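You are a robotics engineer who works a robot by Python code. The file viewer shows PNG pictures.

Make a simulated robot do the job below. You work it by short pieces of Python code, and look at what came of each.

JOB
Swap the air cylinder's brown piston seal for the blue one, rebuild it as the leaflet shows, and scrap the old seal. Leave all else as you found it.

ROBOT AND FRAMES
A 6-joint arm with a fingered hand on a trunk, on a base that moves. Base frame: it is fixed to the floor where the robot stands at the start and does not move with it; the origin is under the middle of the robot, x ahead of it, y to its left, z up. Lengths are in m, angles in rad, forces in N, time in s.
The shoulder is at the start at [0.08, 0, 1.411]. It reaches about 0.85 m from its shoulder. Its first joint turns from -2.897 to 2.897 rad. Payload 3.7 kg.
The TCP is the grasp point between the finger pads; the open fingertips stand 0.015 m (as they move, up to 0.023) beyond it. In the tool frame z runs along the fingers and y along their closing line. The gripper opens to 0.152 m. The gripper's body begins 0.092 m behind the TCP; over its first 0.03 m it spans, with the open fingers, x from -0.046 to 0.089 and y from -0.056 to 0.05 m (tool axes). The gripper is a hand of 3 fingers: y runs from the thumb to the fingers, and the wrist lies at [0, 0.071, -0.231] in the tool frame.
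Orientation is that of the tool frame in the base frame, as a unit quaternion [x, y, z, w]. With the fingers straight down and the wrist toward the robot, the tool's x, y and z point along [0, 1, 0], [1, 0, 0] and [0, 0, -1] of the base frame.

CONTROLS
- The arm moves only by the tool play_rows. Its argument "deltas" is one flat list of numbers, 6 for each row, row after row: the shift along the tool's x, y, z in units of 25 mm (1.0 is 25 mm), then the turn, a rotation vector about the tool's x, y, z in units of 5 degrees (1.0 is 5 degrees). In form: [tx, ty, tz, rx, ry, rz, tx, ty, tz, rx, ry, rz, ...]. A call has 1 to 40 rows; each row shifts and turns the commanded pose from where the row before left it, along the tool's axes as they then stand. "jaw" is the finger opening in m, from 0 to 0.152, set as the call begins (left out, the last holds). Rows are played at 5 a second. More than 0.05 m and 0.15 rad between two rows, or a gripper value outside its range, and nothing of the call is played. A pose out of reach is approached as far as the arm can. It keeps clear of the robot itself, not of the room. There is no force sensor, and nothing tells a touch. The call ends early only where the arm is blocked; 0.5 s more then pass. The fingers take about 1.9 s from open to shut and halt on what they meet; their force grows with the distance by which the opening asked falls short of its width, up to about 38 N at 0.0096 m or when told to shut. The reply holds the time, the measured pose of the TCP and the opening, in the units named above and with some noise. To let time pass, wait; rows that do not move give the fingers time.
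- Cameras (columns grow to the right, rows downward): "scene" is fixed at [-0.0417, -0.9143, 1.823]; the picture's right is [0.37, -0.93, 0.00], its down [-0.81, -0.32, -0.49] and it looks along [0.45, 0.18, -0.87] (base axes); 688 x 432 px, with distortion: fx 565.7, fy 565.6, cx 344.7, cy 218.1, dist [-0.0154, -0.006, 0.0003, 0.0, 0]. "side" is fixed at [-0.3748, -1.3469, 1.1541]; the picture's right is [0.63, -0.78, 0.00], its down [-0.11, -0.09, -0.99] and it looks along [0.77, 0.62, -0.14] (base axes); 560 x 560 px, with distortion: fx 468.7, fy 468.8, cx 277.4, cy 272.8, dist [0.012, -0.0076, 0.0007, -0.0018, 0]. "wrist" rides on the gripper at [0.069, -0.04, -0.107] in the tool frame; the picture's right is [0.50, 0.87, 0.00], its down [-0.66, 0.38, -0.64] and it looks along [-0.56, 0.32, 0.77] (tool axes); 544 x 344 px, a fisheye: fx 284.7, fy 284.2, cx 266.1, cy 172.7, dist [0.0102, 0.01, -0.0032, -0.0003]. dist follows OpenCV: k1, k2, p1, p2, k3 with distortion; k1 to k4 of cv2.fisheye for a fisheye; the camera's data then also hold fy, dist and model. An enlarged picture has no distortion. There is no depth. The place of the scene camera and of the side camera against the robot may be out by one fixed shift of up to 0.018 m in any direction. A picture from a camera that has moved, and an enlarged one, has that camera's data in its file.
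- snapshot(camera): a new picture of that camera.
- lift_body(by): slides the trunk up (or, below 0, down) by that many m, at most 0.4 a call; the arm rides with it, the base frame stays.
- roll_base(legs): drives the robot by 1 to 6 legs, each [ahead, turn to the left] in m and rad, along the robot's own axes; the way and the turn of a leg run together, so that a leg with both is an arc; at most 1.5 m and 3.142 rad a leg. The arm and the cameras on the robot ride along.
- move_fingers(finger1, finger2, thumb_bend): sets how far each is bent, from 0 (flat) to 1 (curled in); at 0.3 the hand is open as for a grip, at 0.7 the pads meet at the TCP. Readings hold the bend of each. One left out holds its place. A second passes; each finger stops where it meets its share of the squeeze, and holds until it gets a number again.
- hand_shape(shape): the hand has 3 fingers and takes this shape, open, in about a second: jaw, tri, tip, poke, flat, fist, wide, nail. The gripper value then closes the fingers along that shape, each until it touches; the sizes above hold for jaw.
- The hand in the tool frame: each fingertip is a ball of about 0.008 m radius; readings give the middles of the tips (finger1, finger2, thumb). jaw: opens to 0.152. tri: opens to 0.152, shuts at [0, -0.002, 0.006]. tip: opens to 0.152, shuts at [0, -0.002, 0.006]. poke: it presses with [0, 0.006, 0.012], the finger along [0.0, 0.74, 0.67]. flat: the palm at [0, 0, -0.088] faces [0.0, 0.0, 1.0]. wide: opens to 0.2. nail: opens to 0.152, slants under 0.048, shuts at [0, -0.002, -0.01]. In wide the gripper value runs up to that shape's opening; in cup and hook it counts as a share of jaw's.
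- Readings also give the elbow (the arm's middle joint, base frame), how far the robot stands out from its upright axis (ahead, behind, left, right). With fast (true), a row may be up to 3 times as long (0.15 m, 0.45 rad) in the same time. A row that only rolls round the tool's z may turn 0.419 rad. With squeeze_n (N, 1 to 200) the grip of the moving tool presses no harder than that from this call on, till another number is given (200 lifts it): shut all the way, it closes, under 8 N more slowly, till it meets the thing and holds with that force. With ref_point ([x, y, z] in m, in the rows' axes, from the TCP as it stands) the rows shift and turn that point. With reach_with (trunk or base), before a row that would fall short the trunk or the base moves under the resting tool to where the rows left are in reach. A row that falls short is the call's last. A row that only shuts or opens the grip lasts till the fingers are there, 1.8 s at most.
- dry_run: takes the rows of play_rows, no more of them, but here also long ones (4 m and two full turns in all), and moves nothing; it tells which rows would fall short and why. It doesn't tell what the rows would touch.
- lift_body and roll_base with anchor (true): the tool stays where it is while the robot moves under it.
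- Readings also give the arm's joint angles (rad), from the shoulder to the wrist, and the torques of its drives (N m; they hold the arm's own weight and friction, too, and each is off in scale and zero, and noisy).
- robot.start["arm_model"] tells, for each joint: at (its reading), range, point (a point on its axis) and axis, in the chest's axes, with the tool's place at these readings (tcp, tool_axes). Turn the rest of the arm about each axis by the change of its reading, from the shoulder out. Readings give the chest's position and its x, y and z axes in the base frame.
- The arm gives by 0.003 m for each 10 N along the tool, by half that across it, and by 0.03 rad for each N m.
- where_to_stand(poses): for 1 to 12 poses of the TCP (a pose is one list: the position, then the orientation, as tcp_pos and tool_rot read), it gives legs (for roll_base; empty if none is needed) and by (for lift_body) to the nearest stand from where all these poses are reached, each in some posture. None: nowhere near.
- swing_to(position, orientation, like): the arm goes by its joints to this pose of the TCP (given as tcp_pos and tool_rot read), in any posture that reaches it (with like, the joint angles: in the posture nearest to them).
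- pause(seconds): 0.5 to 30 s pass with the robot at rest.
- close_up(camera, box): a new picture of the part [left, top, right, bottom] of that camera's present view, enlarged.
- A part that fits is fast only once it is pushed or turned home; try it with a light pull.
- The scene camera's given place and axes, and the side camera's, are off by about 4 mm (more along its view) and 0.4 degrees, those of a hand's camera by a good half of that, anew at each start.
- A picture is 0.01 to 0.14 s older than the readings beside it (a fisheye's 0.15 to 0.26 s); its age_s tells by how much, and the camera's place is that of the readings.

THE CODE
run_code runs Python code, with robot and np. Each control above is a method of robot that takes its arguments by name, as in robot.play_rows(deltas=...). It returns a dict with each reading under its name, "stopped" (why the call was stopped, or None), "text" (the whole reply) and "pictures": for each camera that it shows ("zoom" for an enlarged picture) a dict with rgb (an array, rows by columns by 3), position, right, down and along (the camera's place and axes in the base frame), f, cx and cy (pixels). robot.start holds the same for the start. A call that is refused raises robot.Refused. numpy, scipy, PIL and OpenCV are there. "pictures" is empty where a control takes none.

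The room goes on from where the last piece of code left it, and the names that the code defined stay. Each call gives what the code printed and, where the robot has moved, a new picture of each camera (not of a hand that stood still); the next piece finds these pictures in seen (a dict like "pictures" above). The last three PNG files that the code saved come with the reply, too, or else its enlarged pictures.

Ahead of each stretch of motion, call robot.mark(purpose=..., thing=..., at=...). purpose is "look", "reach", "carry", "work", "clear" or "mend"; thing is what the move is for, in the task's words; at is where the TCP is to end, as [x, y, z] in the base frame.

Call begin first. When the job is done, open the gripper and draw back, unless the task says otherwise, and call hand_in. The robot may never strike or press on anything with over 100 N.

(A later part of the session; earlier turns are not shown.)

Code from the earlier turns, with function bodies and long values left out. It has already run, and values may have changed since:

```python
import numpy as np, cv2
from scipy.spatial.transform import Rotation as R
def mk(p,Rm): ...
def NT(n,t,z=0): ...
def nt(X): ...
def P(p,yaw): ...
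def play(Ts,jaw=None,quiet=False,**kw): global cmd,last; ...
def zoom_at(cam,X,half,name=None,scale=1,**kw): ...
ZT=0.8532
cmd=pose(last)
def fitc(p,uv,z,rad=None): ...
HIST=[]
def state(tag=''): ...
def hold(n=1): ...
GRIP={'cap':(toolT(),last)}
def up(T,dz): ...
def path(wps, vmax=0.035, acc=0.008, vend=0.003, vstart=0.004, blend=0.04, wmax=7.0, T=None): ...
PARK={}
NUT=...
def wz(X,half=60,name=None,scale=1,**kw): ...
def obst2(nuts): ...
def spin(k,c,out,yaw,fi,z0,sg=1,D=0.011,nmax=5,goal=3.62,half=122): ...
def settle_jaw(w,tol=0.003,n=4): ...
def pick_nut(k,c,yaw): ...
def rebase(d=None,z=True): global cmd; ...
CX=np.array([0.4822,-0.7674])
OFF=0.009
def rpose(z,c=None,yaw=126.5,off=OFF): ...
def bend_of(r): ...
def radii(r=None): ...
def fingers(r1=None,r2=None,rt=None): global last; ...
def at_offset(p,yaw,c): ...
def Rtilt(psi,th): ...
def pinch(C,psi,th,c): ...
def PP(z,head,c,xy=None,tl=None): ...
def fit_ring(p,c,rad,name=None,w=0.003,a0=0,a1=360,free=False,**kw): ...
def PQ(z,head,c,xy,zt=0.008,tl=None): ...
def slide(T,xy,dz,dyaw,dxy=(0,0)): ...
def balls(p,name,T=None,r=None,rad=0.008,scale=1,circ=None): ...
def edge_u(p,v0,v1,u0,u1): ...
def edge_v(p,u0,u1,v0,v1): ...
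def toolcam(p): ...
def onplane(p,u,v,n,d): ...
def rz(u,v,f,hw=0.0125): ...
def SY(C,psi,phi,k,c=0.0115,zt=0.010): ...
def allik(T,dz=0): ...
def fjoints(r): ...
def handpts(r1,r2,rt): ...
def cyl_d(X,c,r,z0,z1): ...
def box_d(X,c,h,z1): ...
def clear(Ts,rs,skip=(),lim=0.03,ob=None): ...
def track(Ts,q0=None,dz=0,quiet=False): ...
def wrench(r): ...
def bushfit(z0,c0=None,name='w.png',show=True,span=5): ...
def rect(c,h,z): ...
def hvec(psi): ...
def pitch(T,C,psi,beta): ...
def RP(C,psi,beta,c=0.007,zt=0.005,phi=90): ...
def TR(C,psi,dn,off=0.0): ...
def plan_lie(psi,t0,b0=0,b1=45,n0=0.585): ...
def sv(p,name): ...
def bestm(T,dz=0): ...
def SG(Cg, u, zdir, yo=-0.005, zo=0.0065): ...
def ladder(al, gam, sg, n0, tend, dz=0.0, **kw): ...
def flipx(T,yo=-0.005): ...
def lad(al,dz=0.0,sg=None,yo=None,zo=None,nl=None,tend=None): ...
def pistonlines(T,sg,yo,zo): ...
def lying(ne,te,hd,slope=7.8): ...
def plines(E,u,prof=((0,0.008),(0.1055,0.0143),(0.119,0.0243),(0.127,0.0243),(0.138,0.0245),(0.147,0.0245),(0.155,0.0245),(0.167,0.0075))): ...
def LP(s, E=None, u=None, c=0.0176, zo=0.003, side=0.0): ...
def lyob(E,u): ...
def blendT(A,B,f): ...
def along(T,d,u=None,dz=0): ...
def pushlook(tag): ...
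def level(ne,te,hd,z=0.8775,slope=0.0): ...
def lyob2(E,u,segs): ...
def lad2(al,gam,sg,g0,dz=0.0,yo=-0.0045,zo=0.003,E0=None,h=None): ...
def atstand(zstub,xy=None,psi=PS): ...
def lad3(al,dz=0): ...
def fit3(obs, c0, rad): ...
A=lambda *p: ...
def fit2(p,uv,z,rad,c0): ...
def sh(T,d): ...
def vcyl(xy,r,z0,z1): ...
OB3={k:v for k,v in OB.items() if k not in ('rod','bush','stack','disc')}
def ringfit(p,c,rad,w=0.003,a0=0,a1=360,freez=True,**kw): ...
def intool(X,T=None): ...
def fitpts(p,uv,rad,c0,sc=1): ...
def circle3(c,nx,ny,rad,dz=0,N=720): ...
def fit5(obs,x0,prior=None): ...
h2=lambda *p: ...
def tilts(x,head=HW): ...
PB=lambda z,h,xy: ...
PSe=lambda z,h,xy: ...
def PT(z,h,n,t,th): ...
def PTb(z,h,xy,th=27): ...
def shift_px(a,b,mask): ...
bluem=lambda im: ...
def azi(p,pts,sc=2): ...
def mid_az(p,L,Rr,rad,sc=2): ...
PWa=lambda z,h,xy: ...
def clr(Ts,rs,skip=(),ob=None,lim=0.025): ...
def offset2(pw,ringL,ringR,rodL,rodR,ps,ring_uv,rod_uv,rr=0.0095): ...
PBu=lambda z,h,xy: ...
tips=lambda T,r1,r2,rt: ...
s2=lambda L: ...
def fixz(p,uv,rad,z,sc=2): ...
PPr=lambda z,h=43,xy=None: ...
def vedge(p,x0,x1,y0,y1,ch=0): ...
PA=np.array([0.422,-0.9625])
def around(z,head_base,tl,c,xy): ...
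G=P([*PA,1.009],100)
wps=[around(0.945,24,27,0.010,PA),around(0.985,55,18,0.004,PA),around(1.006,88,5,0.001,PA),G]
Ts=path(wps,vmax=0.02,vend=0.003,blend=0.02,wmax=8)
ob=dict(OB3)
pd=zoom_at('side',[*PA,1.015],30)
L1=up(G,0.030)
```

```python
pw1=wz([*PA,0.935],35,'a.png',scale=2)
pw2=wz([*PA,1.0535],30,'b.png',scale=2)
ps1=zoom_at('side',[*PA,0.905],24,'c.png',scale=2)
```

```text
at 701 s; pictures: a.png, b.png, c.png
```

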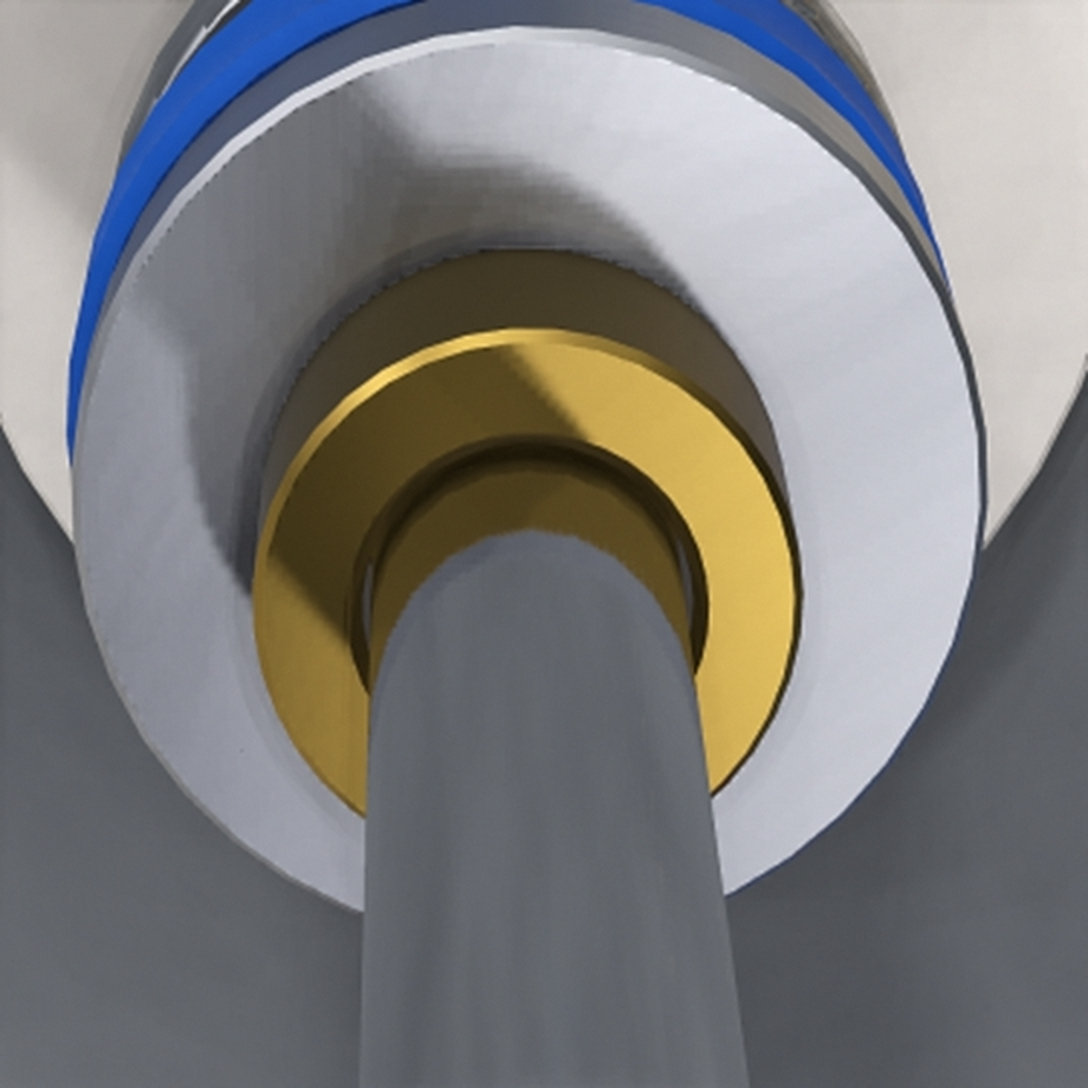

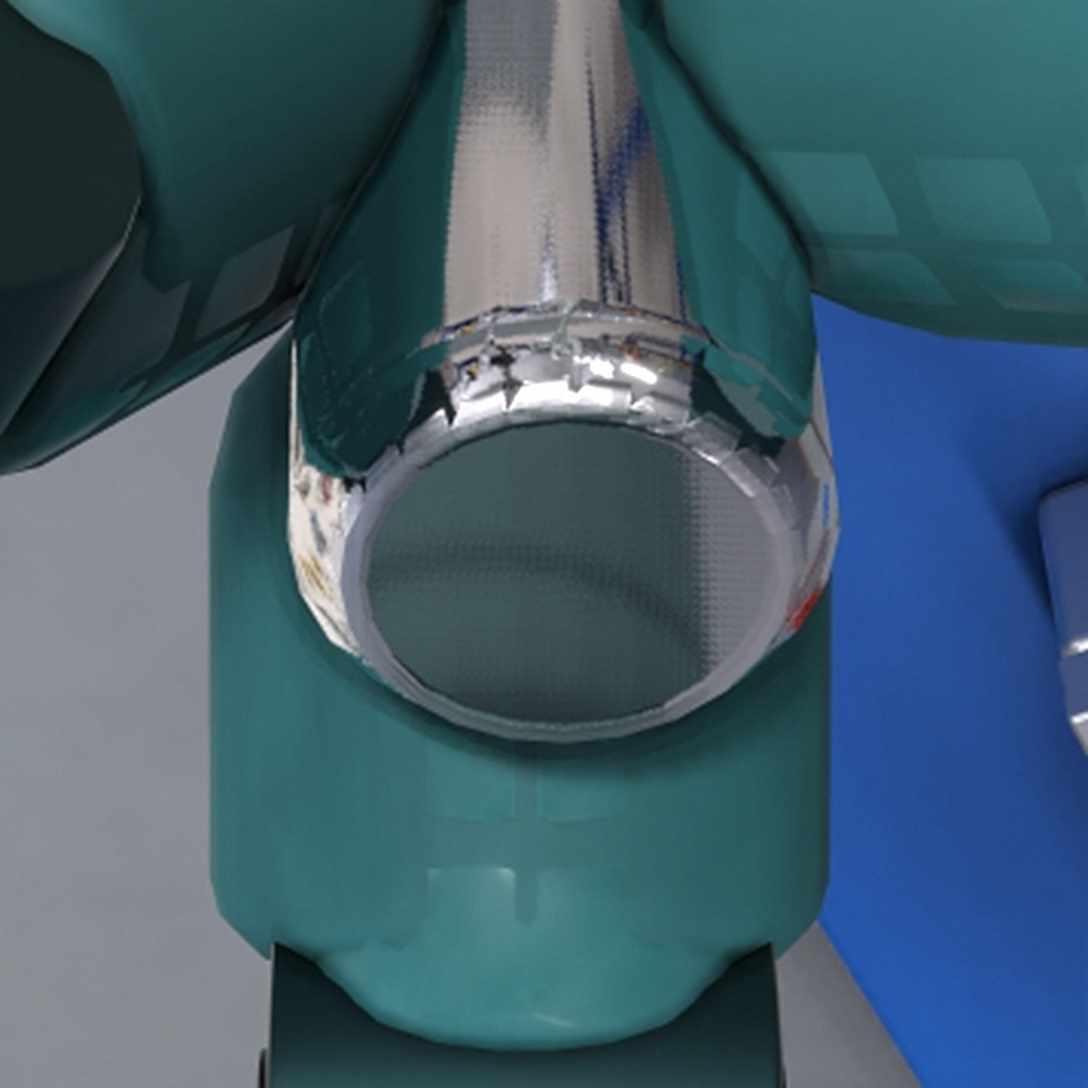

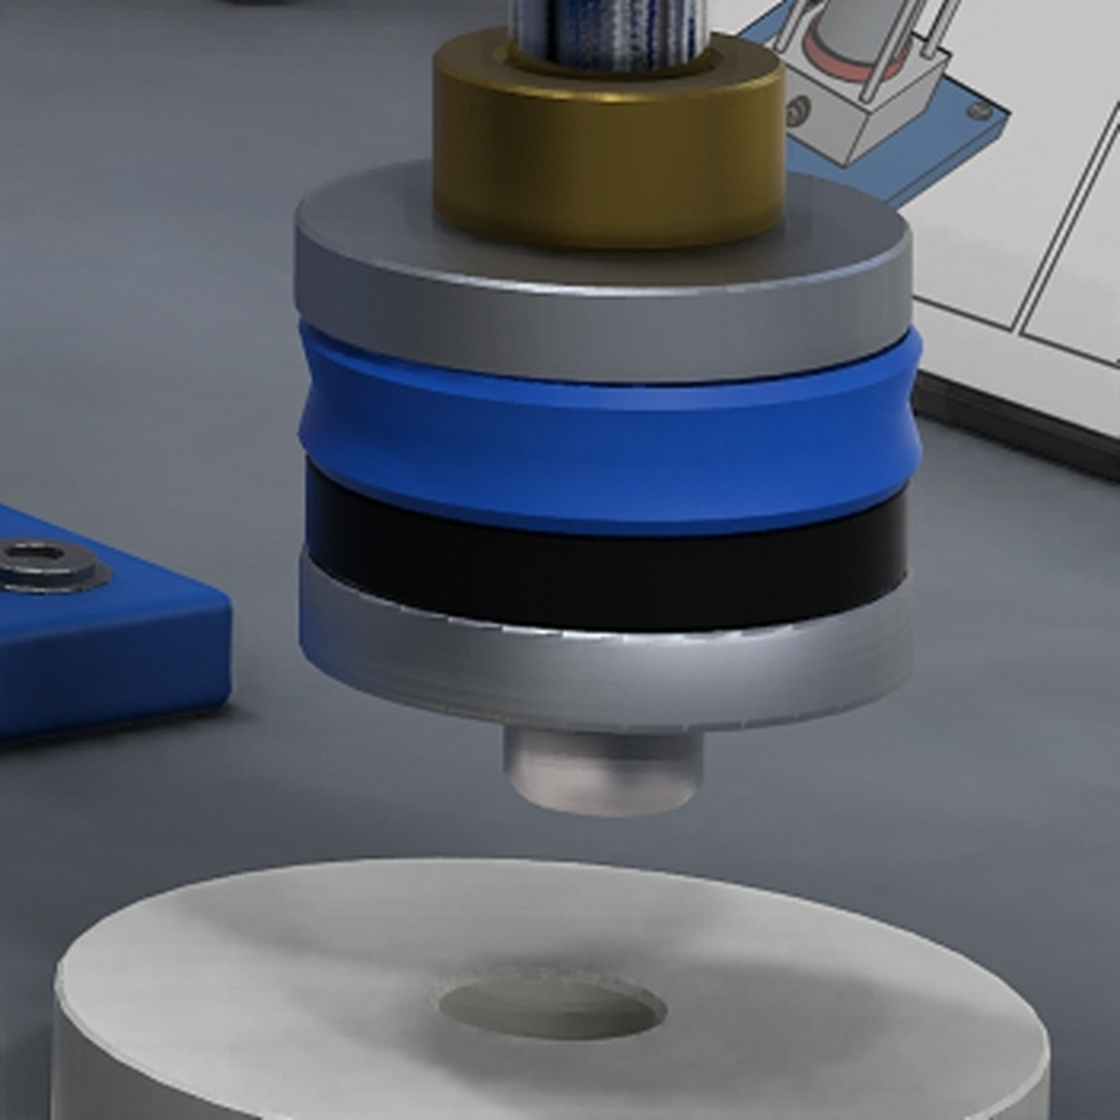

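```python
bu=[(252,590),(268,510),(330,410),(420,350),(530,326),(640,348),(740,420),(790,510),(803,600),(785,700),(720,790),(355,808),(290,735),(260,665)]
ro=[(364,575),(385,500),(450,447),(570,420),(690,447),(765,510),(783,580),(755,655),(680,707),(570,727),(470,707),(390,650)]
print(fitpts(pw1,bu,0.014,[*PA,0.948],sc=2))
def freez(p,uv,z,sc=2):
    uv=(np.array(uv,float)+0.5)/sc-0.5; return fitc(p,uv,z)
for zt in (1.054,1.055,1.056):
    a,e=freez(pw2,ro,zt); b,e2=freez(pw1,bu,zt-0.106)
    ax=np.r_[a[:2]-b[:2],0.106]; print(zt,np.round(a,4),e,np.round(b,4),e2,np.degrees(ax[:2]/0.106),(a[:2]-PA)*1000,(b[:2]-PA)*1000)
```

```text
(array([ 0.42 , -0.966,  0.951]), array([ 0.08,  0.02, -0.01, -0.11, -0.05, -0.  ,  0.07,  0.03, -0.03,  0.1 , -0.1 , -0.09,  0.01,  0.08]))
1.054 [ 0.422 -0.962  0.006] 0.00010384370942966709 [ 0.42  -0.965  0.014] 6.176061063750248e-05 [0.807 2.089] [-0.13   0.973] [-1.623 -2.891]
1.055 [ 0.421 -0.962  0.006] 0.00010278403229994773 [ 0.42  -0.966  0.014] 6.144555208288053e-05 [0.618 1.908] [-0.768  0.388] [-1.911 -3.142]
1.056 [ 0.421 -0.963  0.006] 0.0001017217975628976 [ 0.42  -0.966  0.014] 6.113062881044941e-05 [0.429 1.728] [-1.405 -0.197] [-2.199 -3.394]
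at 701 s; pictures: none, as the robot has not moved
```

```python
a,_=freez(pw2,ro,1.055); b,_=freez(pw1,bu,1.055-0.106)
ax=np.r_[a[:2]-b[:2],0.106]; ax/=np.linalg.norm(ax)
rv=np.cross([0,0,1.],ax); Rp=R.from_rotvec(rv/np.linalg.norm(rv)*np.arcsin(np.linalg.norm(rv))).as_matrix()
Tpist=mk(np.r_[a[:2],1.055],Rp@R.from_euler('z',100,degrees=True).as_matrix())
Hp=np.linalg.inv(Tpist)@cmd
PI=lambda xy,zt,yaw: mk(np.array([xy[0],xy[1],zt]),R.from_euler('z',yaw,degrees=True).as_matrix())@Hp
print(np.round(PI(a[:2],1.055,100)-cmd,5))
E=PI(CX,1.080,126.5)
wps=[PI(NT(0.765,-0.665,0)[:2],1.145,110),PI(NT(0.752,-0.60,0)[:2],1.183,120),PI(CX,1.183,126.5),(PI(CX,1.10,126.5),0.018),(E,0.008)]
Ts=path(wps,vmax=0.024,vstart=0.005,acc=0.005,vend=0.003,blend=[0.04,0.02,0.016,0.005])
print(track(Ts))
for T in Ts:
    Tq=T@np.linalg.inv(Hp); Xd=(Tq@[0,0,-0.155,1])[:3]; Xs=(Tq@[0,0,-0.167,1])[:3]
    dm=min(np.linalg.norm(Xd[:2]-NUT[k]) for k in 'FRBL')-0.004
    print(np.round(nt(Xd),4),'radial gap %.1f'%((dm-0.026)*1000),'above studs %.1f'%((Xd[2]-1.0187)*1000))
print(clr(Ts,(0.013,0.013,0.013),skip=('pbush','bush','rod','washer','seal','low','nutF','nutR','nutB','nutL')))
```

```text
[[ 0.    -0.     0.011  0.   ]
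 [ 0.    -0.001  0.033  0.001]
 [-0.016  0.031  0.001  0.   ]
 [ 0.     0.     0.     0.   ]]
rows 21 min margin 0.06 @11 max jump 0.07 min |q6| 1.47 end q [ 0.023  0.43   0.     1.823 -0.333 -1.657 -2.693]
0.056970582856087804
Traceback (most recent call last):
  File "code257", line 14, in <module>
    dm=min(np.linalg.norm(Xd[:2]-NUT[k]) for k in 'FRBL')-0.004
       ~~~^^^^^^^^^^^^^^^^^^^^^^^^^^^^^^^^^^^^^^^^^^^^^^^
  File "code257", line 14, in <genexpr>
    dm=min(np.linalg.norm(Xd[:2]-NUT[k]) for k in 'FRBL')-0.004
                          ~~~~~~^~~~~~~
ValueError: operands could not be broadcast together with shapes (2,) (3,)
at 701 s; pictures: none, as the robot has not moved
```

```python
print(NUT)
for T in Ts:
    Tq=T@np.linalg.inv(Hp); Xd=(Tq@[0,0,-0.155,1])[:3]
    dm=min(np.linalg.norm(Xd[:2]-NUT[k][:2]) for k in 'FRBL')-0.004
    print(np.round(nt(Xd),4),'radial gap %.1f'%((dm-0.026)*1000),'above studs %.1f'%((Xd[2]-1.0187)*1000))
print(clr(Ts,(0.013,0.013,0.013),skip=('pbush','bush','rod','washer','seal','low','nutF','nutR','nutB','nutL')))
```

```text
{'F': array([ 0.436, -0.785,  1.022]), 'R': array([ 0.5  , -0.814,  1.022]), 'B': array([ 0.528, -0.749,  1.022]), 'L': array([ 0.464, -0.721,  1.022])}
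[ 0.77  -0.716  0.906] radial gap 139.6 above studs -112.2
[ 0.769 -0.709  0.917] radial gap 133.1 above studs -101.4
[ 0.769 -0.7    0.932] radial gap 124.1 above studs -86.4
[ 0.767 -0.688  0.952] radial gap 112.6 above studs -67.2
[ 0.766 -0.675  0.972] radial gap 99.6 above studs -47.2
[ 0.763 -0.659  0.989] radial gap 84.5 above studs -29.9
[ 0.76  -0.642  1.003] radial gap 67.6 above studs -15.5
[ 0.756 -0.622  1.015] radial gap 49.6 above studs -3.4
[ 0.753 -0.601  1.025] radial gap 32.1 above studs 6.4
[ 0.751 -0.578  1.028] radial gap 14.9 above studs 9.3
[ 0.75  -0.554  1.028] radial gap 4.1 above studs 9.3
[ 0.749 -0.531  1.028] radial gap 7.8 above studs 9.3
[ 0.748 -0.515  1.024] radial gap 17.2 above studs 4.8
[ 0.748 -0.511  1.009] radial gap 19.6 above studs -9.5
[ 0.748 -0.511  0.991] radial gap 19.6 above studs -27.3
[ 0.748 -0.511  0.974] radial gap 19.6 above studs -45.1
[ 0.748 -0.511  0.958] radial gap 19.6 above studs -61.2
[ 0.748 -0.511  0.946] radial gap 19.6 above studs -72.4
[ 0.748 -0.511  0.938] radial gap 19.6 above studs -80.3
[ 0.748 -0.511  0.93 ] radial gap 19.6 above studs -88.3
[ 0.748 -0.511  0.925] radial gap 19.6 above studs -93.7

0.043386830380100876
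at 701 s; pictures: none, as the robot has not moved
```

```python
robot.mark(purpose='carry',thing='piston',at=list(E[:3,3]))
play(Ts,quiet=True); state('above base'); print(radii())
cc=[([*CX,0.913],0.0078),([*CX,0.901],0.0085,(0,255,0)),([*CX,0.9053],0.0328,(0,255,255)),([*CX,0.925],0.0245)]
pd=zoom_at('side',[*CX,0.918],26,'c.png',circ=cc,scale=2)
pw1=wz([*CX,0.93],55,'a.png',circ=[([*CX,0.9745],0.014),([*CX,0.9053],0.0328,(0,255,255))],scale=2)
pw2=wz([*CX,1.080],30)
ps=zoom_at('scene',[*CX,0.93],32,'b.png',circ=[([*CX,0.9053],0.0328,(0,255,255)),([*CX,0.925],0.0245),([*CX,0.961],0.0245)])
```

```text
above base cam-cmd mm [-1.2 -0.6 -0.1] [-0.04 -0.22 -0.35] | read-cmd [-1.2 -0.2  0.7] [ 0.05 -0.23 -0.25] | grip c [ 1.9 -0.9] dia 9.0 tipz [0.004 0.005 0.005] tq [0.65, 16.33, -0.47, 5.52, -0.37, 0.81, 0.09]
[0.014 0.01  0.013]
at 706 s; pictures: scene, wrist, side, c.png, a.png, b.png
```

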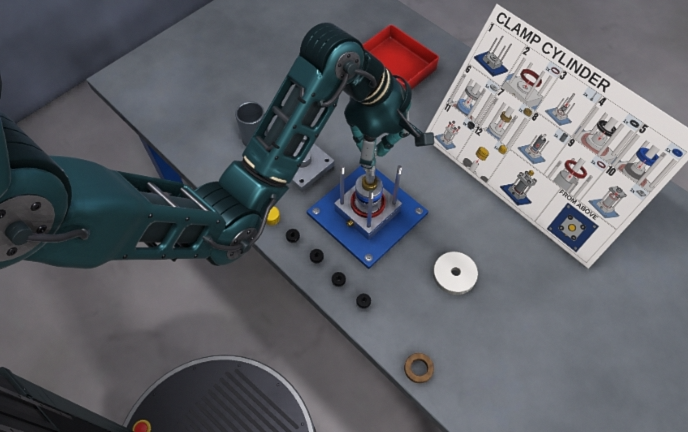

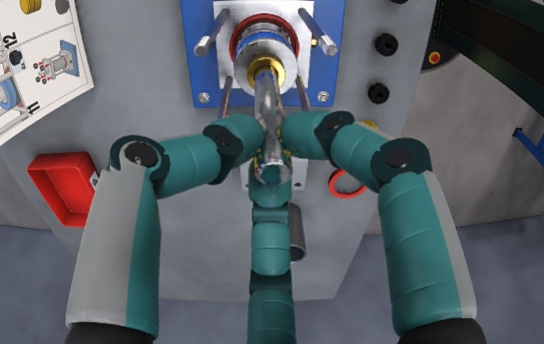

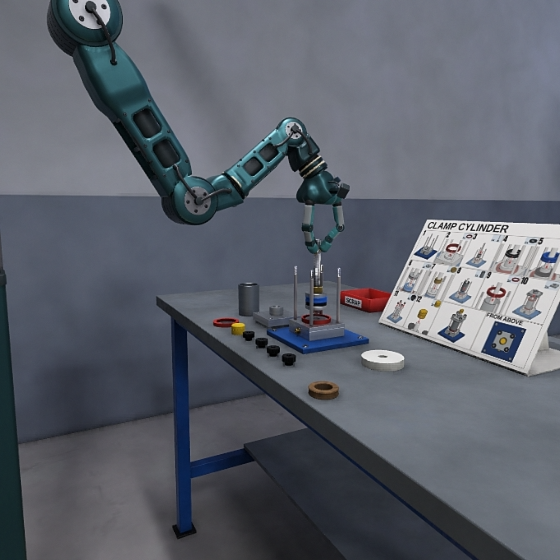

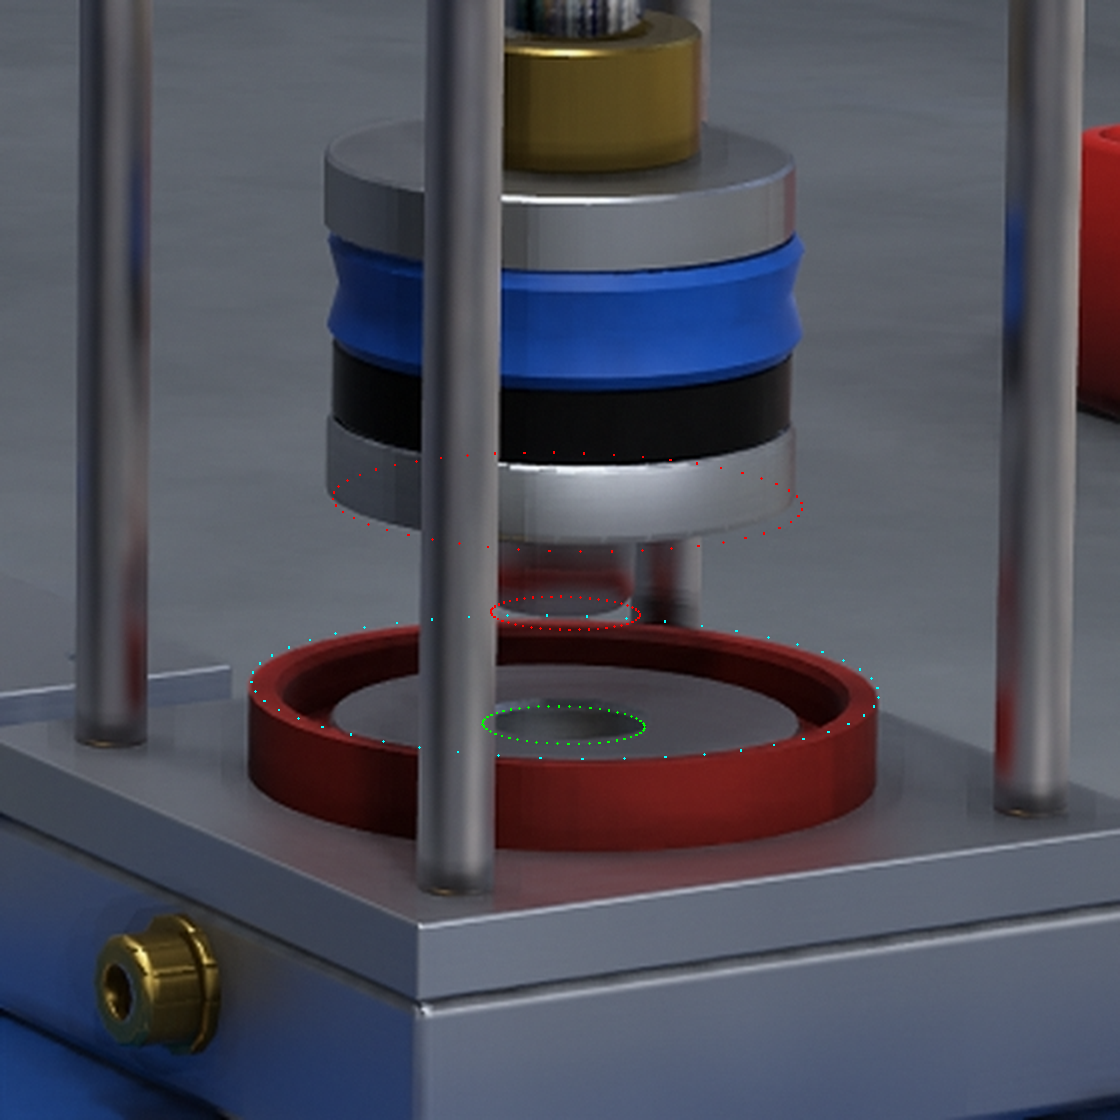

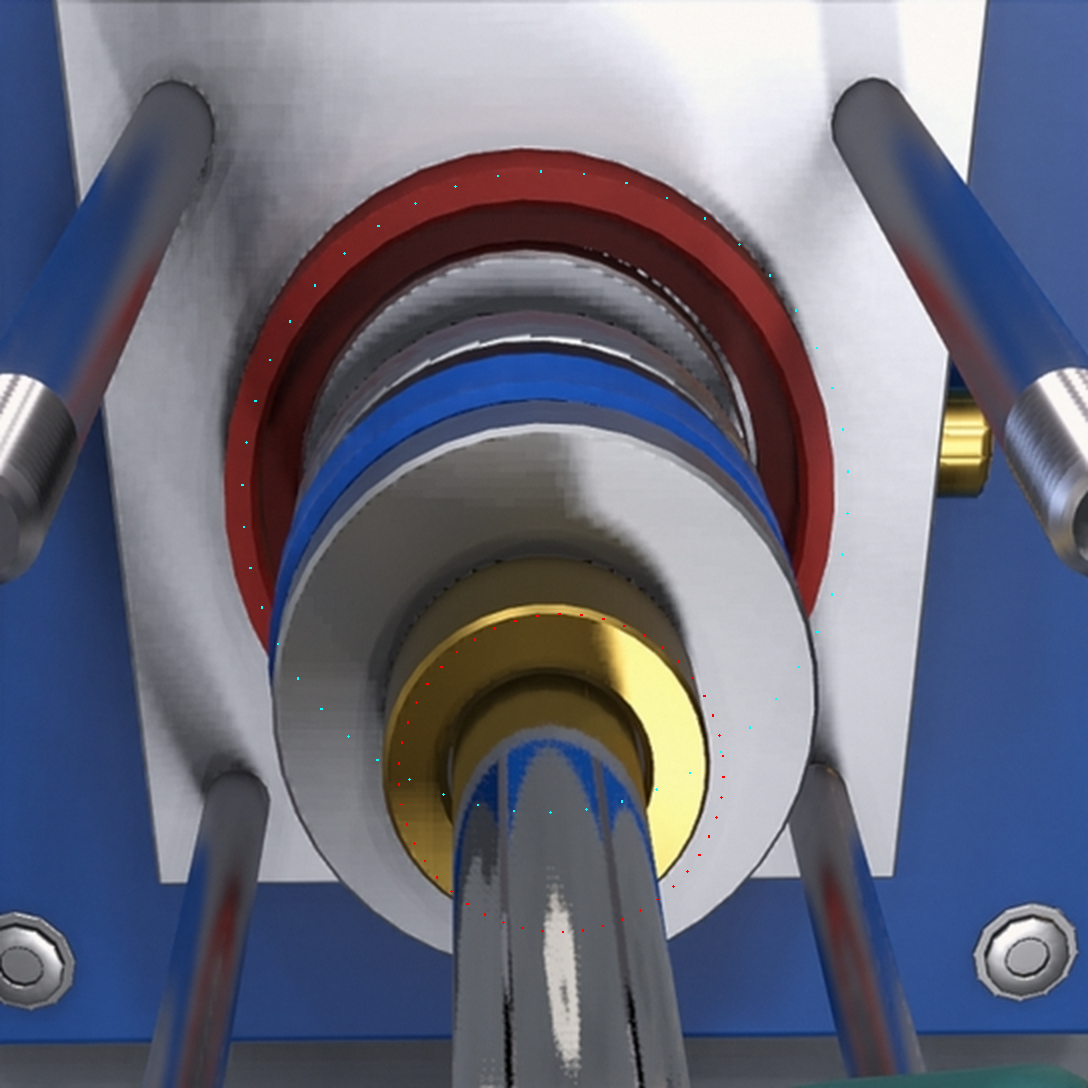

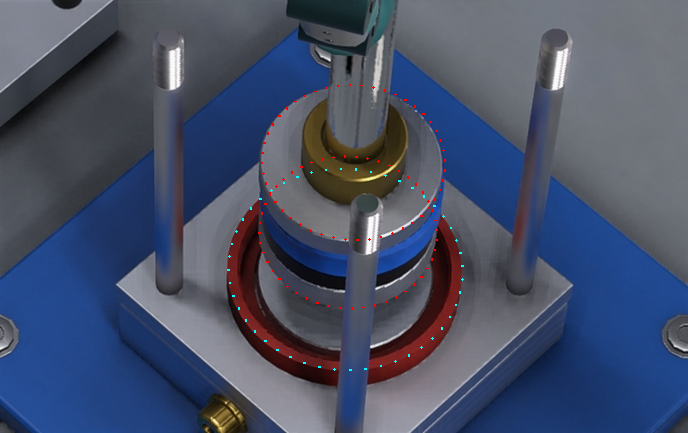

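```python
E2=PI(CX,1.0545,126.5)
robot.mark(purpose='carry',thing='piston into the base',at=list(E2[:3,3]))
play(path([E2],vmax=0.0045,vstart=0.003,vend=0.002),quiet=True); state('in base'); print(radii())
cc=[([*CX,0.9053],0.0328,(0,255,255)),([*CX,0.937],0.0245),([*CX,0.9505],0.014)]
pd=zoom_at('side',[*CX,0.918],26,'c.png',circ=cc)
ps=zoom_at('scene',[*CX,0.93],32,'b.png',circ=cc)
```

```text
in base cam-cmd mm [-2.7  1.3  0.7] [-0.06 -0.27 -0.35] | read-cmd [-1.3 -0.3  0.7] [ 0.08 -0.34 -0.25] | grip c [ 1.9 -0.8] dia 8.8 tipz [0.004 0.005 0.004] tq [1.24, 13.6, -0.4, 4.62, -0.39, 0.3, 0.01]
[0.014 0.01  0.013]
at 707 s; pictures: scene, wrist, side, c.png, b.png
```

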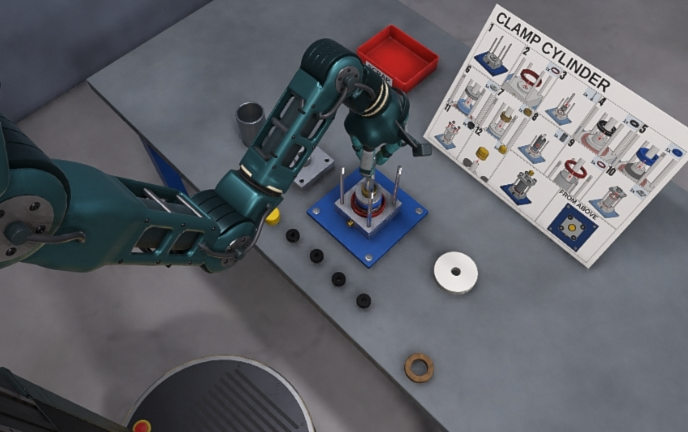

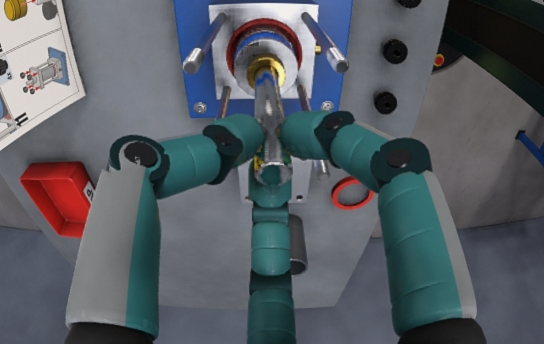

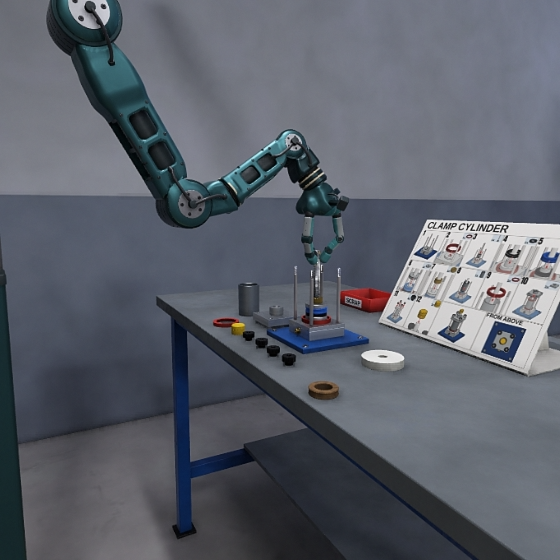

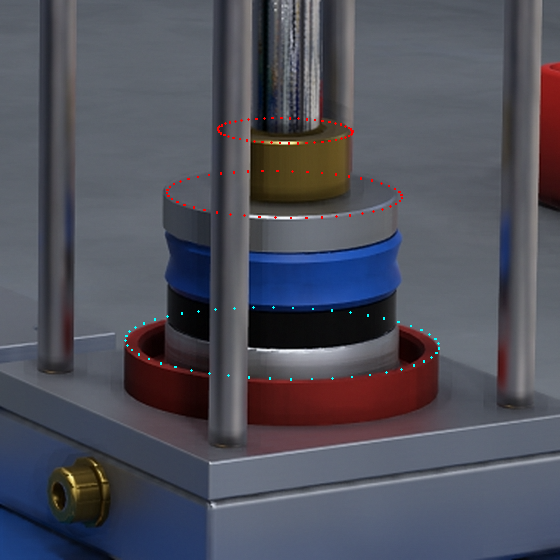

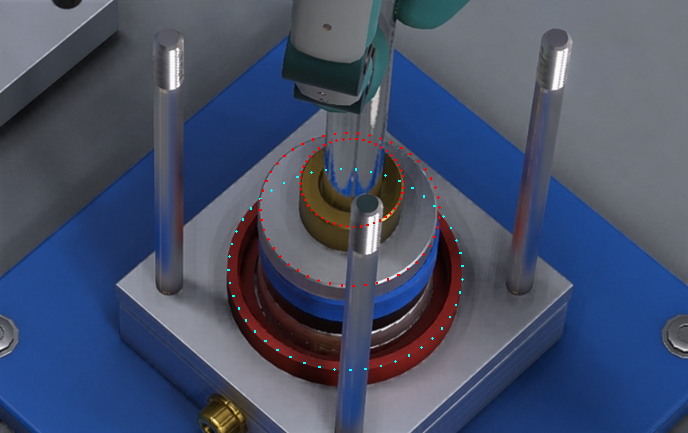

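```python
TC=PARK['tubec'][:2].copy(); RC=PARK['ringc'][:2].copy(); HC=PARK['head'][:2,3].copy()
print(TC,RC,HC,OFF)
ps=zoom_at('scene',[*TC,0.90],32,'a.png',circ=[([*TC,ZT+0.084],0.029),([*TC,ZT],0.029)])
pd=zoom_at('side',[*TC,0.89],32,'b.png',circ=[([*TC,ZT+0.084],0.029),([*TC,ZT],0.029),([*RC,ZT+0.0102],0.0328,(0,255,0))])
for y in (126.5,135,142,150,160): print(y,[round(bestm(rpose(z,TC,y,0.007))[0],3) for z in (0.935,1.0,1.1,1.154)])
print(GRIP.keys())
```

```text
[ 0.57  -0.482] [ 0.446 -0.51 ] [ 0.538 -0.605] 0.009
126.5 [np.float64(0.631), np.float64(0.435), np.float64(0.191), np.float64(0.081)]
135 [np.float64(0.696), np.float64(0.5), np.float64(0.246), np.float64(0.129)]
142 [np.float64(0.75), np.float64(0.551), np.float64(0.288), np.float64(0.165)]
150 [np.float64(0.76), np.float64(0.605), np.float64(0.33), np.float64(0.2)]
160 [np.float64(0.562), np.float64(0.463), np.float64(0.343), np.float64(0.236)]
dict_keys(['cap', 'F', 'L', 'B', 'head', 'tube', 'piston'])
at 707 s; pictures: a.png, b.png
```

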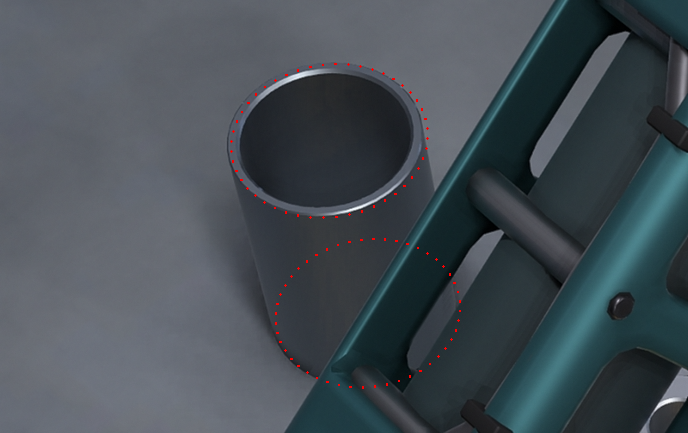

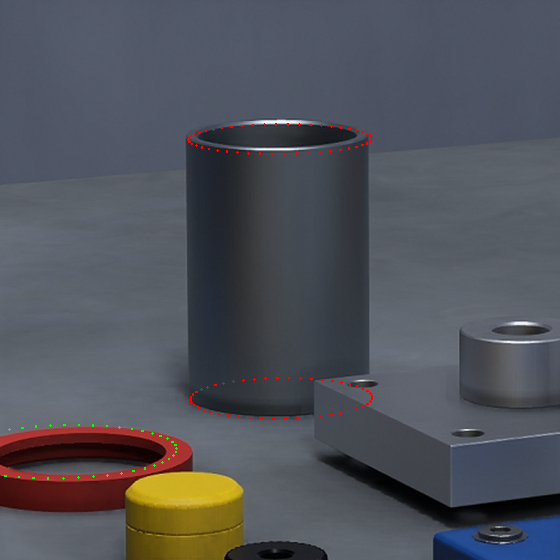

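```python
for k in ('tube','head','cap'):
    g=GRIP[k]; r=[x for x in g if isinstance(x,dict)][0]; print(k,radii(r),r['fingertips'],np.round(g[0][:3,3],4))
for h in HIST:
    if h[4]['time_s']>0 and any(s in h[0] for s in ('ring','tube')): print(h[0],h[4]['time_s'],np.round(h[1][:3,3],4),np.round(radii(h[4]),4))
print([(h[0],h[4]['time_s'],np.round(radii(h[4]),4).tolist(),round(h[1][2,3],4)) for h in HIST if 0.026<radii(h[4]).min() and radii(h[4]).max()-radii(h[4]).min()>0.005 and abs(h[1][2,2])>0.99][:40])
```

```text
tube [0.038 0.029 0.039] [[0.0336, 0.0186, 0.0077], [-0.0255, 0.0147, 0.0065], [0.0007, -0.0391, 0.0073]] [ 0.485 -0.761  0.981]
head [0.022 0.024 0.022] [[0.0193, 0.0113, 0.0053], [-0.0203, 0.0122, 0.0052], [-0.0004, -0.0221, 0.0049]] [ 0.482 -0.767  1.022]
cap [0.021 0.024 0.021] [[0.0181, 0.01, 0.0064], [-0.0207, 0.0121, 0.0061], [-0.0005, -0.021, 0.006]] [ 0.481 -0.767  1.058]
above ring 395.8 [ 0.486 -0.759  1.088] [0.048 0.039 0.047]
at ring 398.6 [ 0.486 -0.759  0.989] [0.048 0.037 0.047]
ring grip 400.3 [ 0.486 -0.759  0.989] [0.043 0.032 0.037]
park ring 407.8 [ 0.45  -0.505  0.868] [0.043 0.032 0.038]
above tube 415.2 [ 0.486 -0.759  1.088] [0.044 0.033 0.044]
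at tube 418.1 [ 0.486 -0.759  0.979] [0.044 0.033 0.044]
tube grip 419.2 [ 0.486 -0.759  0.979] [0.04  0.026 0.035]
park tube 435.8 [ 0.57  -0.476  0.936] [0.037 0.028 0.037]
[('above ring', 395.8, [0.0481, 0.0389, 0.0469], np.float64(1.088)), ('at ring', 398.6, [0.0481, 0.0372, 0.0469], np.float64(0.9885)), ('ring grip', 400.3, [0.043, 0.0324, 0.037], np.float64(0.9885)), ('lift', 401.9, [0.043, 0.0324, 0.0369], np.float64(1.0045)), ('park ring', 407.8, [0.043, 0.0324, 0.038], np.float64(0.868)), ('above tube', 415.2, [0.0442, 0.0334, 0.0443], np.float64(1.088)), ('at tube', 418.1, [0.0442, 0.0334, 0.0443], np.float64(0.979)), ('grip', 425.0, [0.0384, 0.0294, 0.0391], np.float64(0.9805)), ('lift', 427.0, [0.037, 0.0279, 0.037], np.float64(0.9955)), ('lift', 429.3, [0.037, 0.0279, 0.037], np.float64(1.0405)), ('park tube', 435.8, [0.037, 0.0279, 0.037], np.float64(0.9361)), ('pinched', 564.3, [0.0337, 0.033, 0.0448], np.float64(0.8834)), ('push 12', 565.8, [0.0337, 0.033, 0.0448], np.float64(0.8829)), ('push 24', 566.9, [0.0337, 0.033, 0.0448], np.float64(0.8836)), ('let go', 568.3, [0.046, 0.0465, 0.0518], np.float64(0.8996))]
at 707 s; pictures: none, as the robot has not moved
```

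```python
TC=TC+np.array([0.0,0.0008])
A_=rpose(0.957,TC,126.5,0.007)
wps=[rpose(1.058,NT(0.745,-0.46,0)[:2],126.5,0.007),rpose(1.04,NT(0.722,-0.27,0)[:2],126.5,0.007),rpose(0.985,TC,126.5,0.007),(A_,0.015)]
Ts=path(wps,vmax=0.035,blend=[0.025,0.04,0.02])
ob=dict(OB3); ob['rodc']=vcyl(CX,0.008,0.9,1.056)
sk=('pbush','bush','rod','washer','seal','low','nutF','nutR','nutB','nutL')
assert track(Ts)>0.03
assert clr(Ts,(0.047,0.038,0.047),skip=sk,ob=ob)>0.004
robot.mark(purpose='clear',thing='piston rod',at=list(wps[0][:3,3]))
fingers(r1=0.0465,r2=0.0375,rt=0.0470)
print(zoom_at('side',[*CX,0.98],60,'b.png',circ=[([*CX,1.054],0.008)]) is None)
robot.mark(purpose='reach',thing='tube',at=list(rpose(0.935,TC,126.5,0.007)[:3,3]))
play(Ts,quiet=True,squeeze_n=200); state('above tube'); print(radii())
pw=wz([*TC,0.938],85,'a.png',circ=[([*TC,0.938],0.029),([*TC,0.938],0.026)],scale=2)
pd=zoom_at('side',[*TC,0.93],32); balls(pd,'c.png',circ=[([*TC,ZT+0.085],0.029),([*TC,ZT],0.029)])
```

```text
rows 15 min margin 0.32 @7 max jump 0.11 min |q6| 1.45 end q [-0.664  0.615  0.     1.05  -0.665 -1.447 -1.87 ]
tube 11.9@14(ft.2)  studR 14.3@0(ft.2)  studF 15.1@0(f1.2)  studB 21.8@2(ft.2)  studL 22.9@2(f1.2)  rodc 23.8@1(ft.2)
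t 708.5 bend [0.49, 0.54, 0.49] radii [0.048 0.038 0.048] z [0.005 0.007 0.006] None
False
above tube cam-cmd mm [ 0.2 -0.3  1.4] [-0.03 -0.09  0.08] | read-cmd [ 0.5 -0.1  2.7] [ 0.18 -0.18  0.08] | grip c [ 5.4 -3. ] dia 74.4 tipz [0.005 0.006 0.006] tq [0.97, 16.69, -0.21, 5.01, -0.54, 0.2, 0.13]
[0.048 0.039 0.048]
at 712 s; pictures: scene, wrist, side, b.png, a.png, c.png
```

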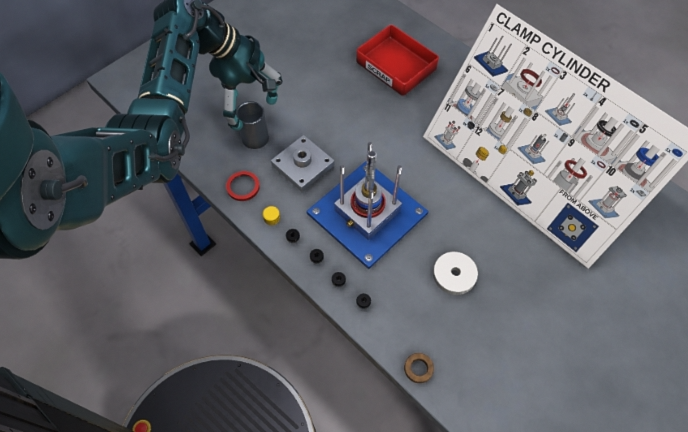

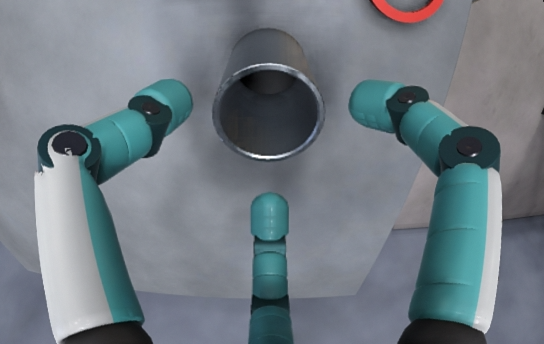

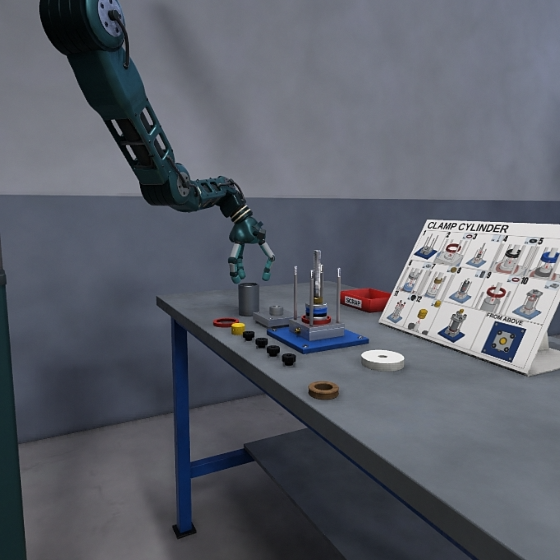

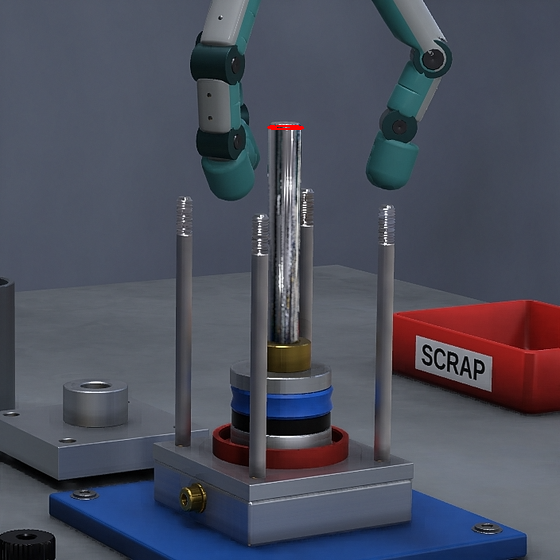

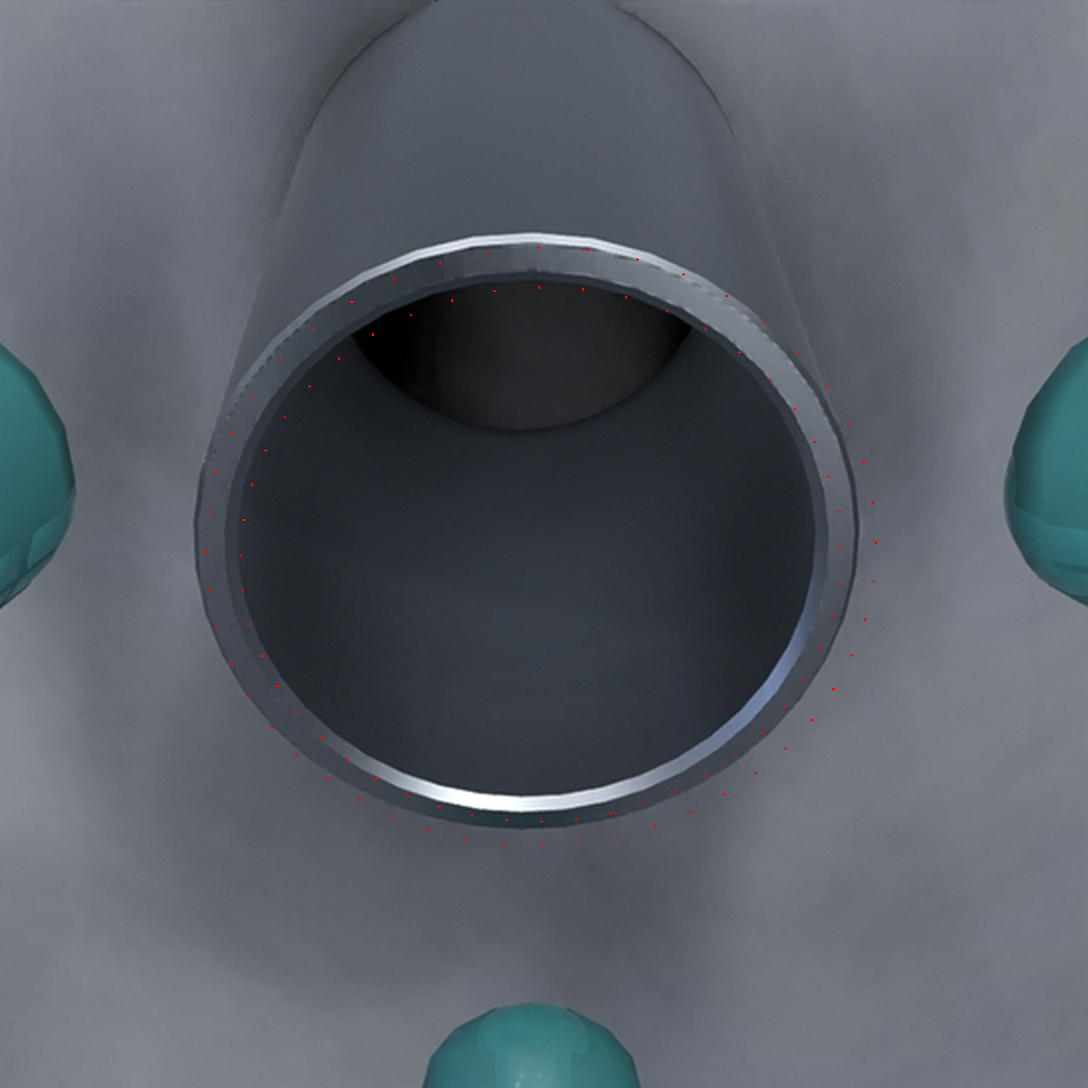

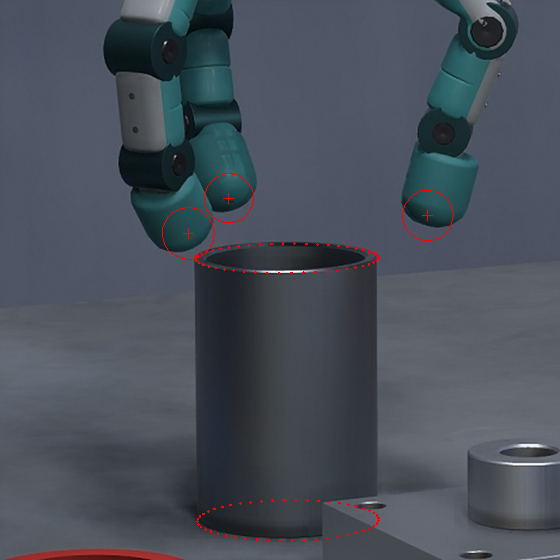

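```python
uvt=[(194,530),(215,430),(290,320),(400,255),(530,233),(660,256),(770,330),(840,435),(860,530),(835,640),(770,733),(660,805),(530,829),(400,808),(290,745),(215,635)]
x,e=fitpts(pw,uvt,0.029,[*TC,0.936],sc=2); print(x,(x[:2]-TC)*1000,e)
TCc=TC+np.clip(x[:2]-TC,-0.0015,0.0015)
G=rpose(0.9345,TCc,126.5,0.007)
play(path([G],vmax=0.009,vstart=0.005,vend=0.003),quiet=True); state('at tube')
pw=wz([*TCc,0.938],95,'a.png',circ=[([*TCc,0.938],0.029),([*TCc,0.938],0.026)],scale=2)
pd=zoom_at('side',[*TC,0.93],32); balls(pd,'c.png',circ=[([*TC,ZT+0.085],0.029),([*TC,ZT],0.029)])
```

```text
[ 0.571 -0.482  0.936] [ 0.958 -0.925] [-0.04 -0.08  0.14  0.06 -0.01  0.1  -0.16 -0.12  0.11 -0.01  0.    0.12 -0.11 -0.04  0.17 -0.14]
at tube cam-cmd mm [-2.5  1.6  1.9] [ 0.11 -0.08  0.03] | read-cmd [-1.3  1.7  2.1] [ 0.18 -0.18  0.08] | grip c [ 5.4 -3. ] dia 74.4 tipz [0.005 0.006 0.006] tq [1.08, 16.93, 0.14, 4.75, -0.52, 0.27, 0.11]
at 713 s; pictures: scene, wrist, side, a.png, c.png
```

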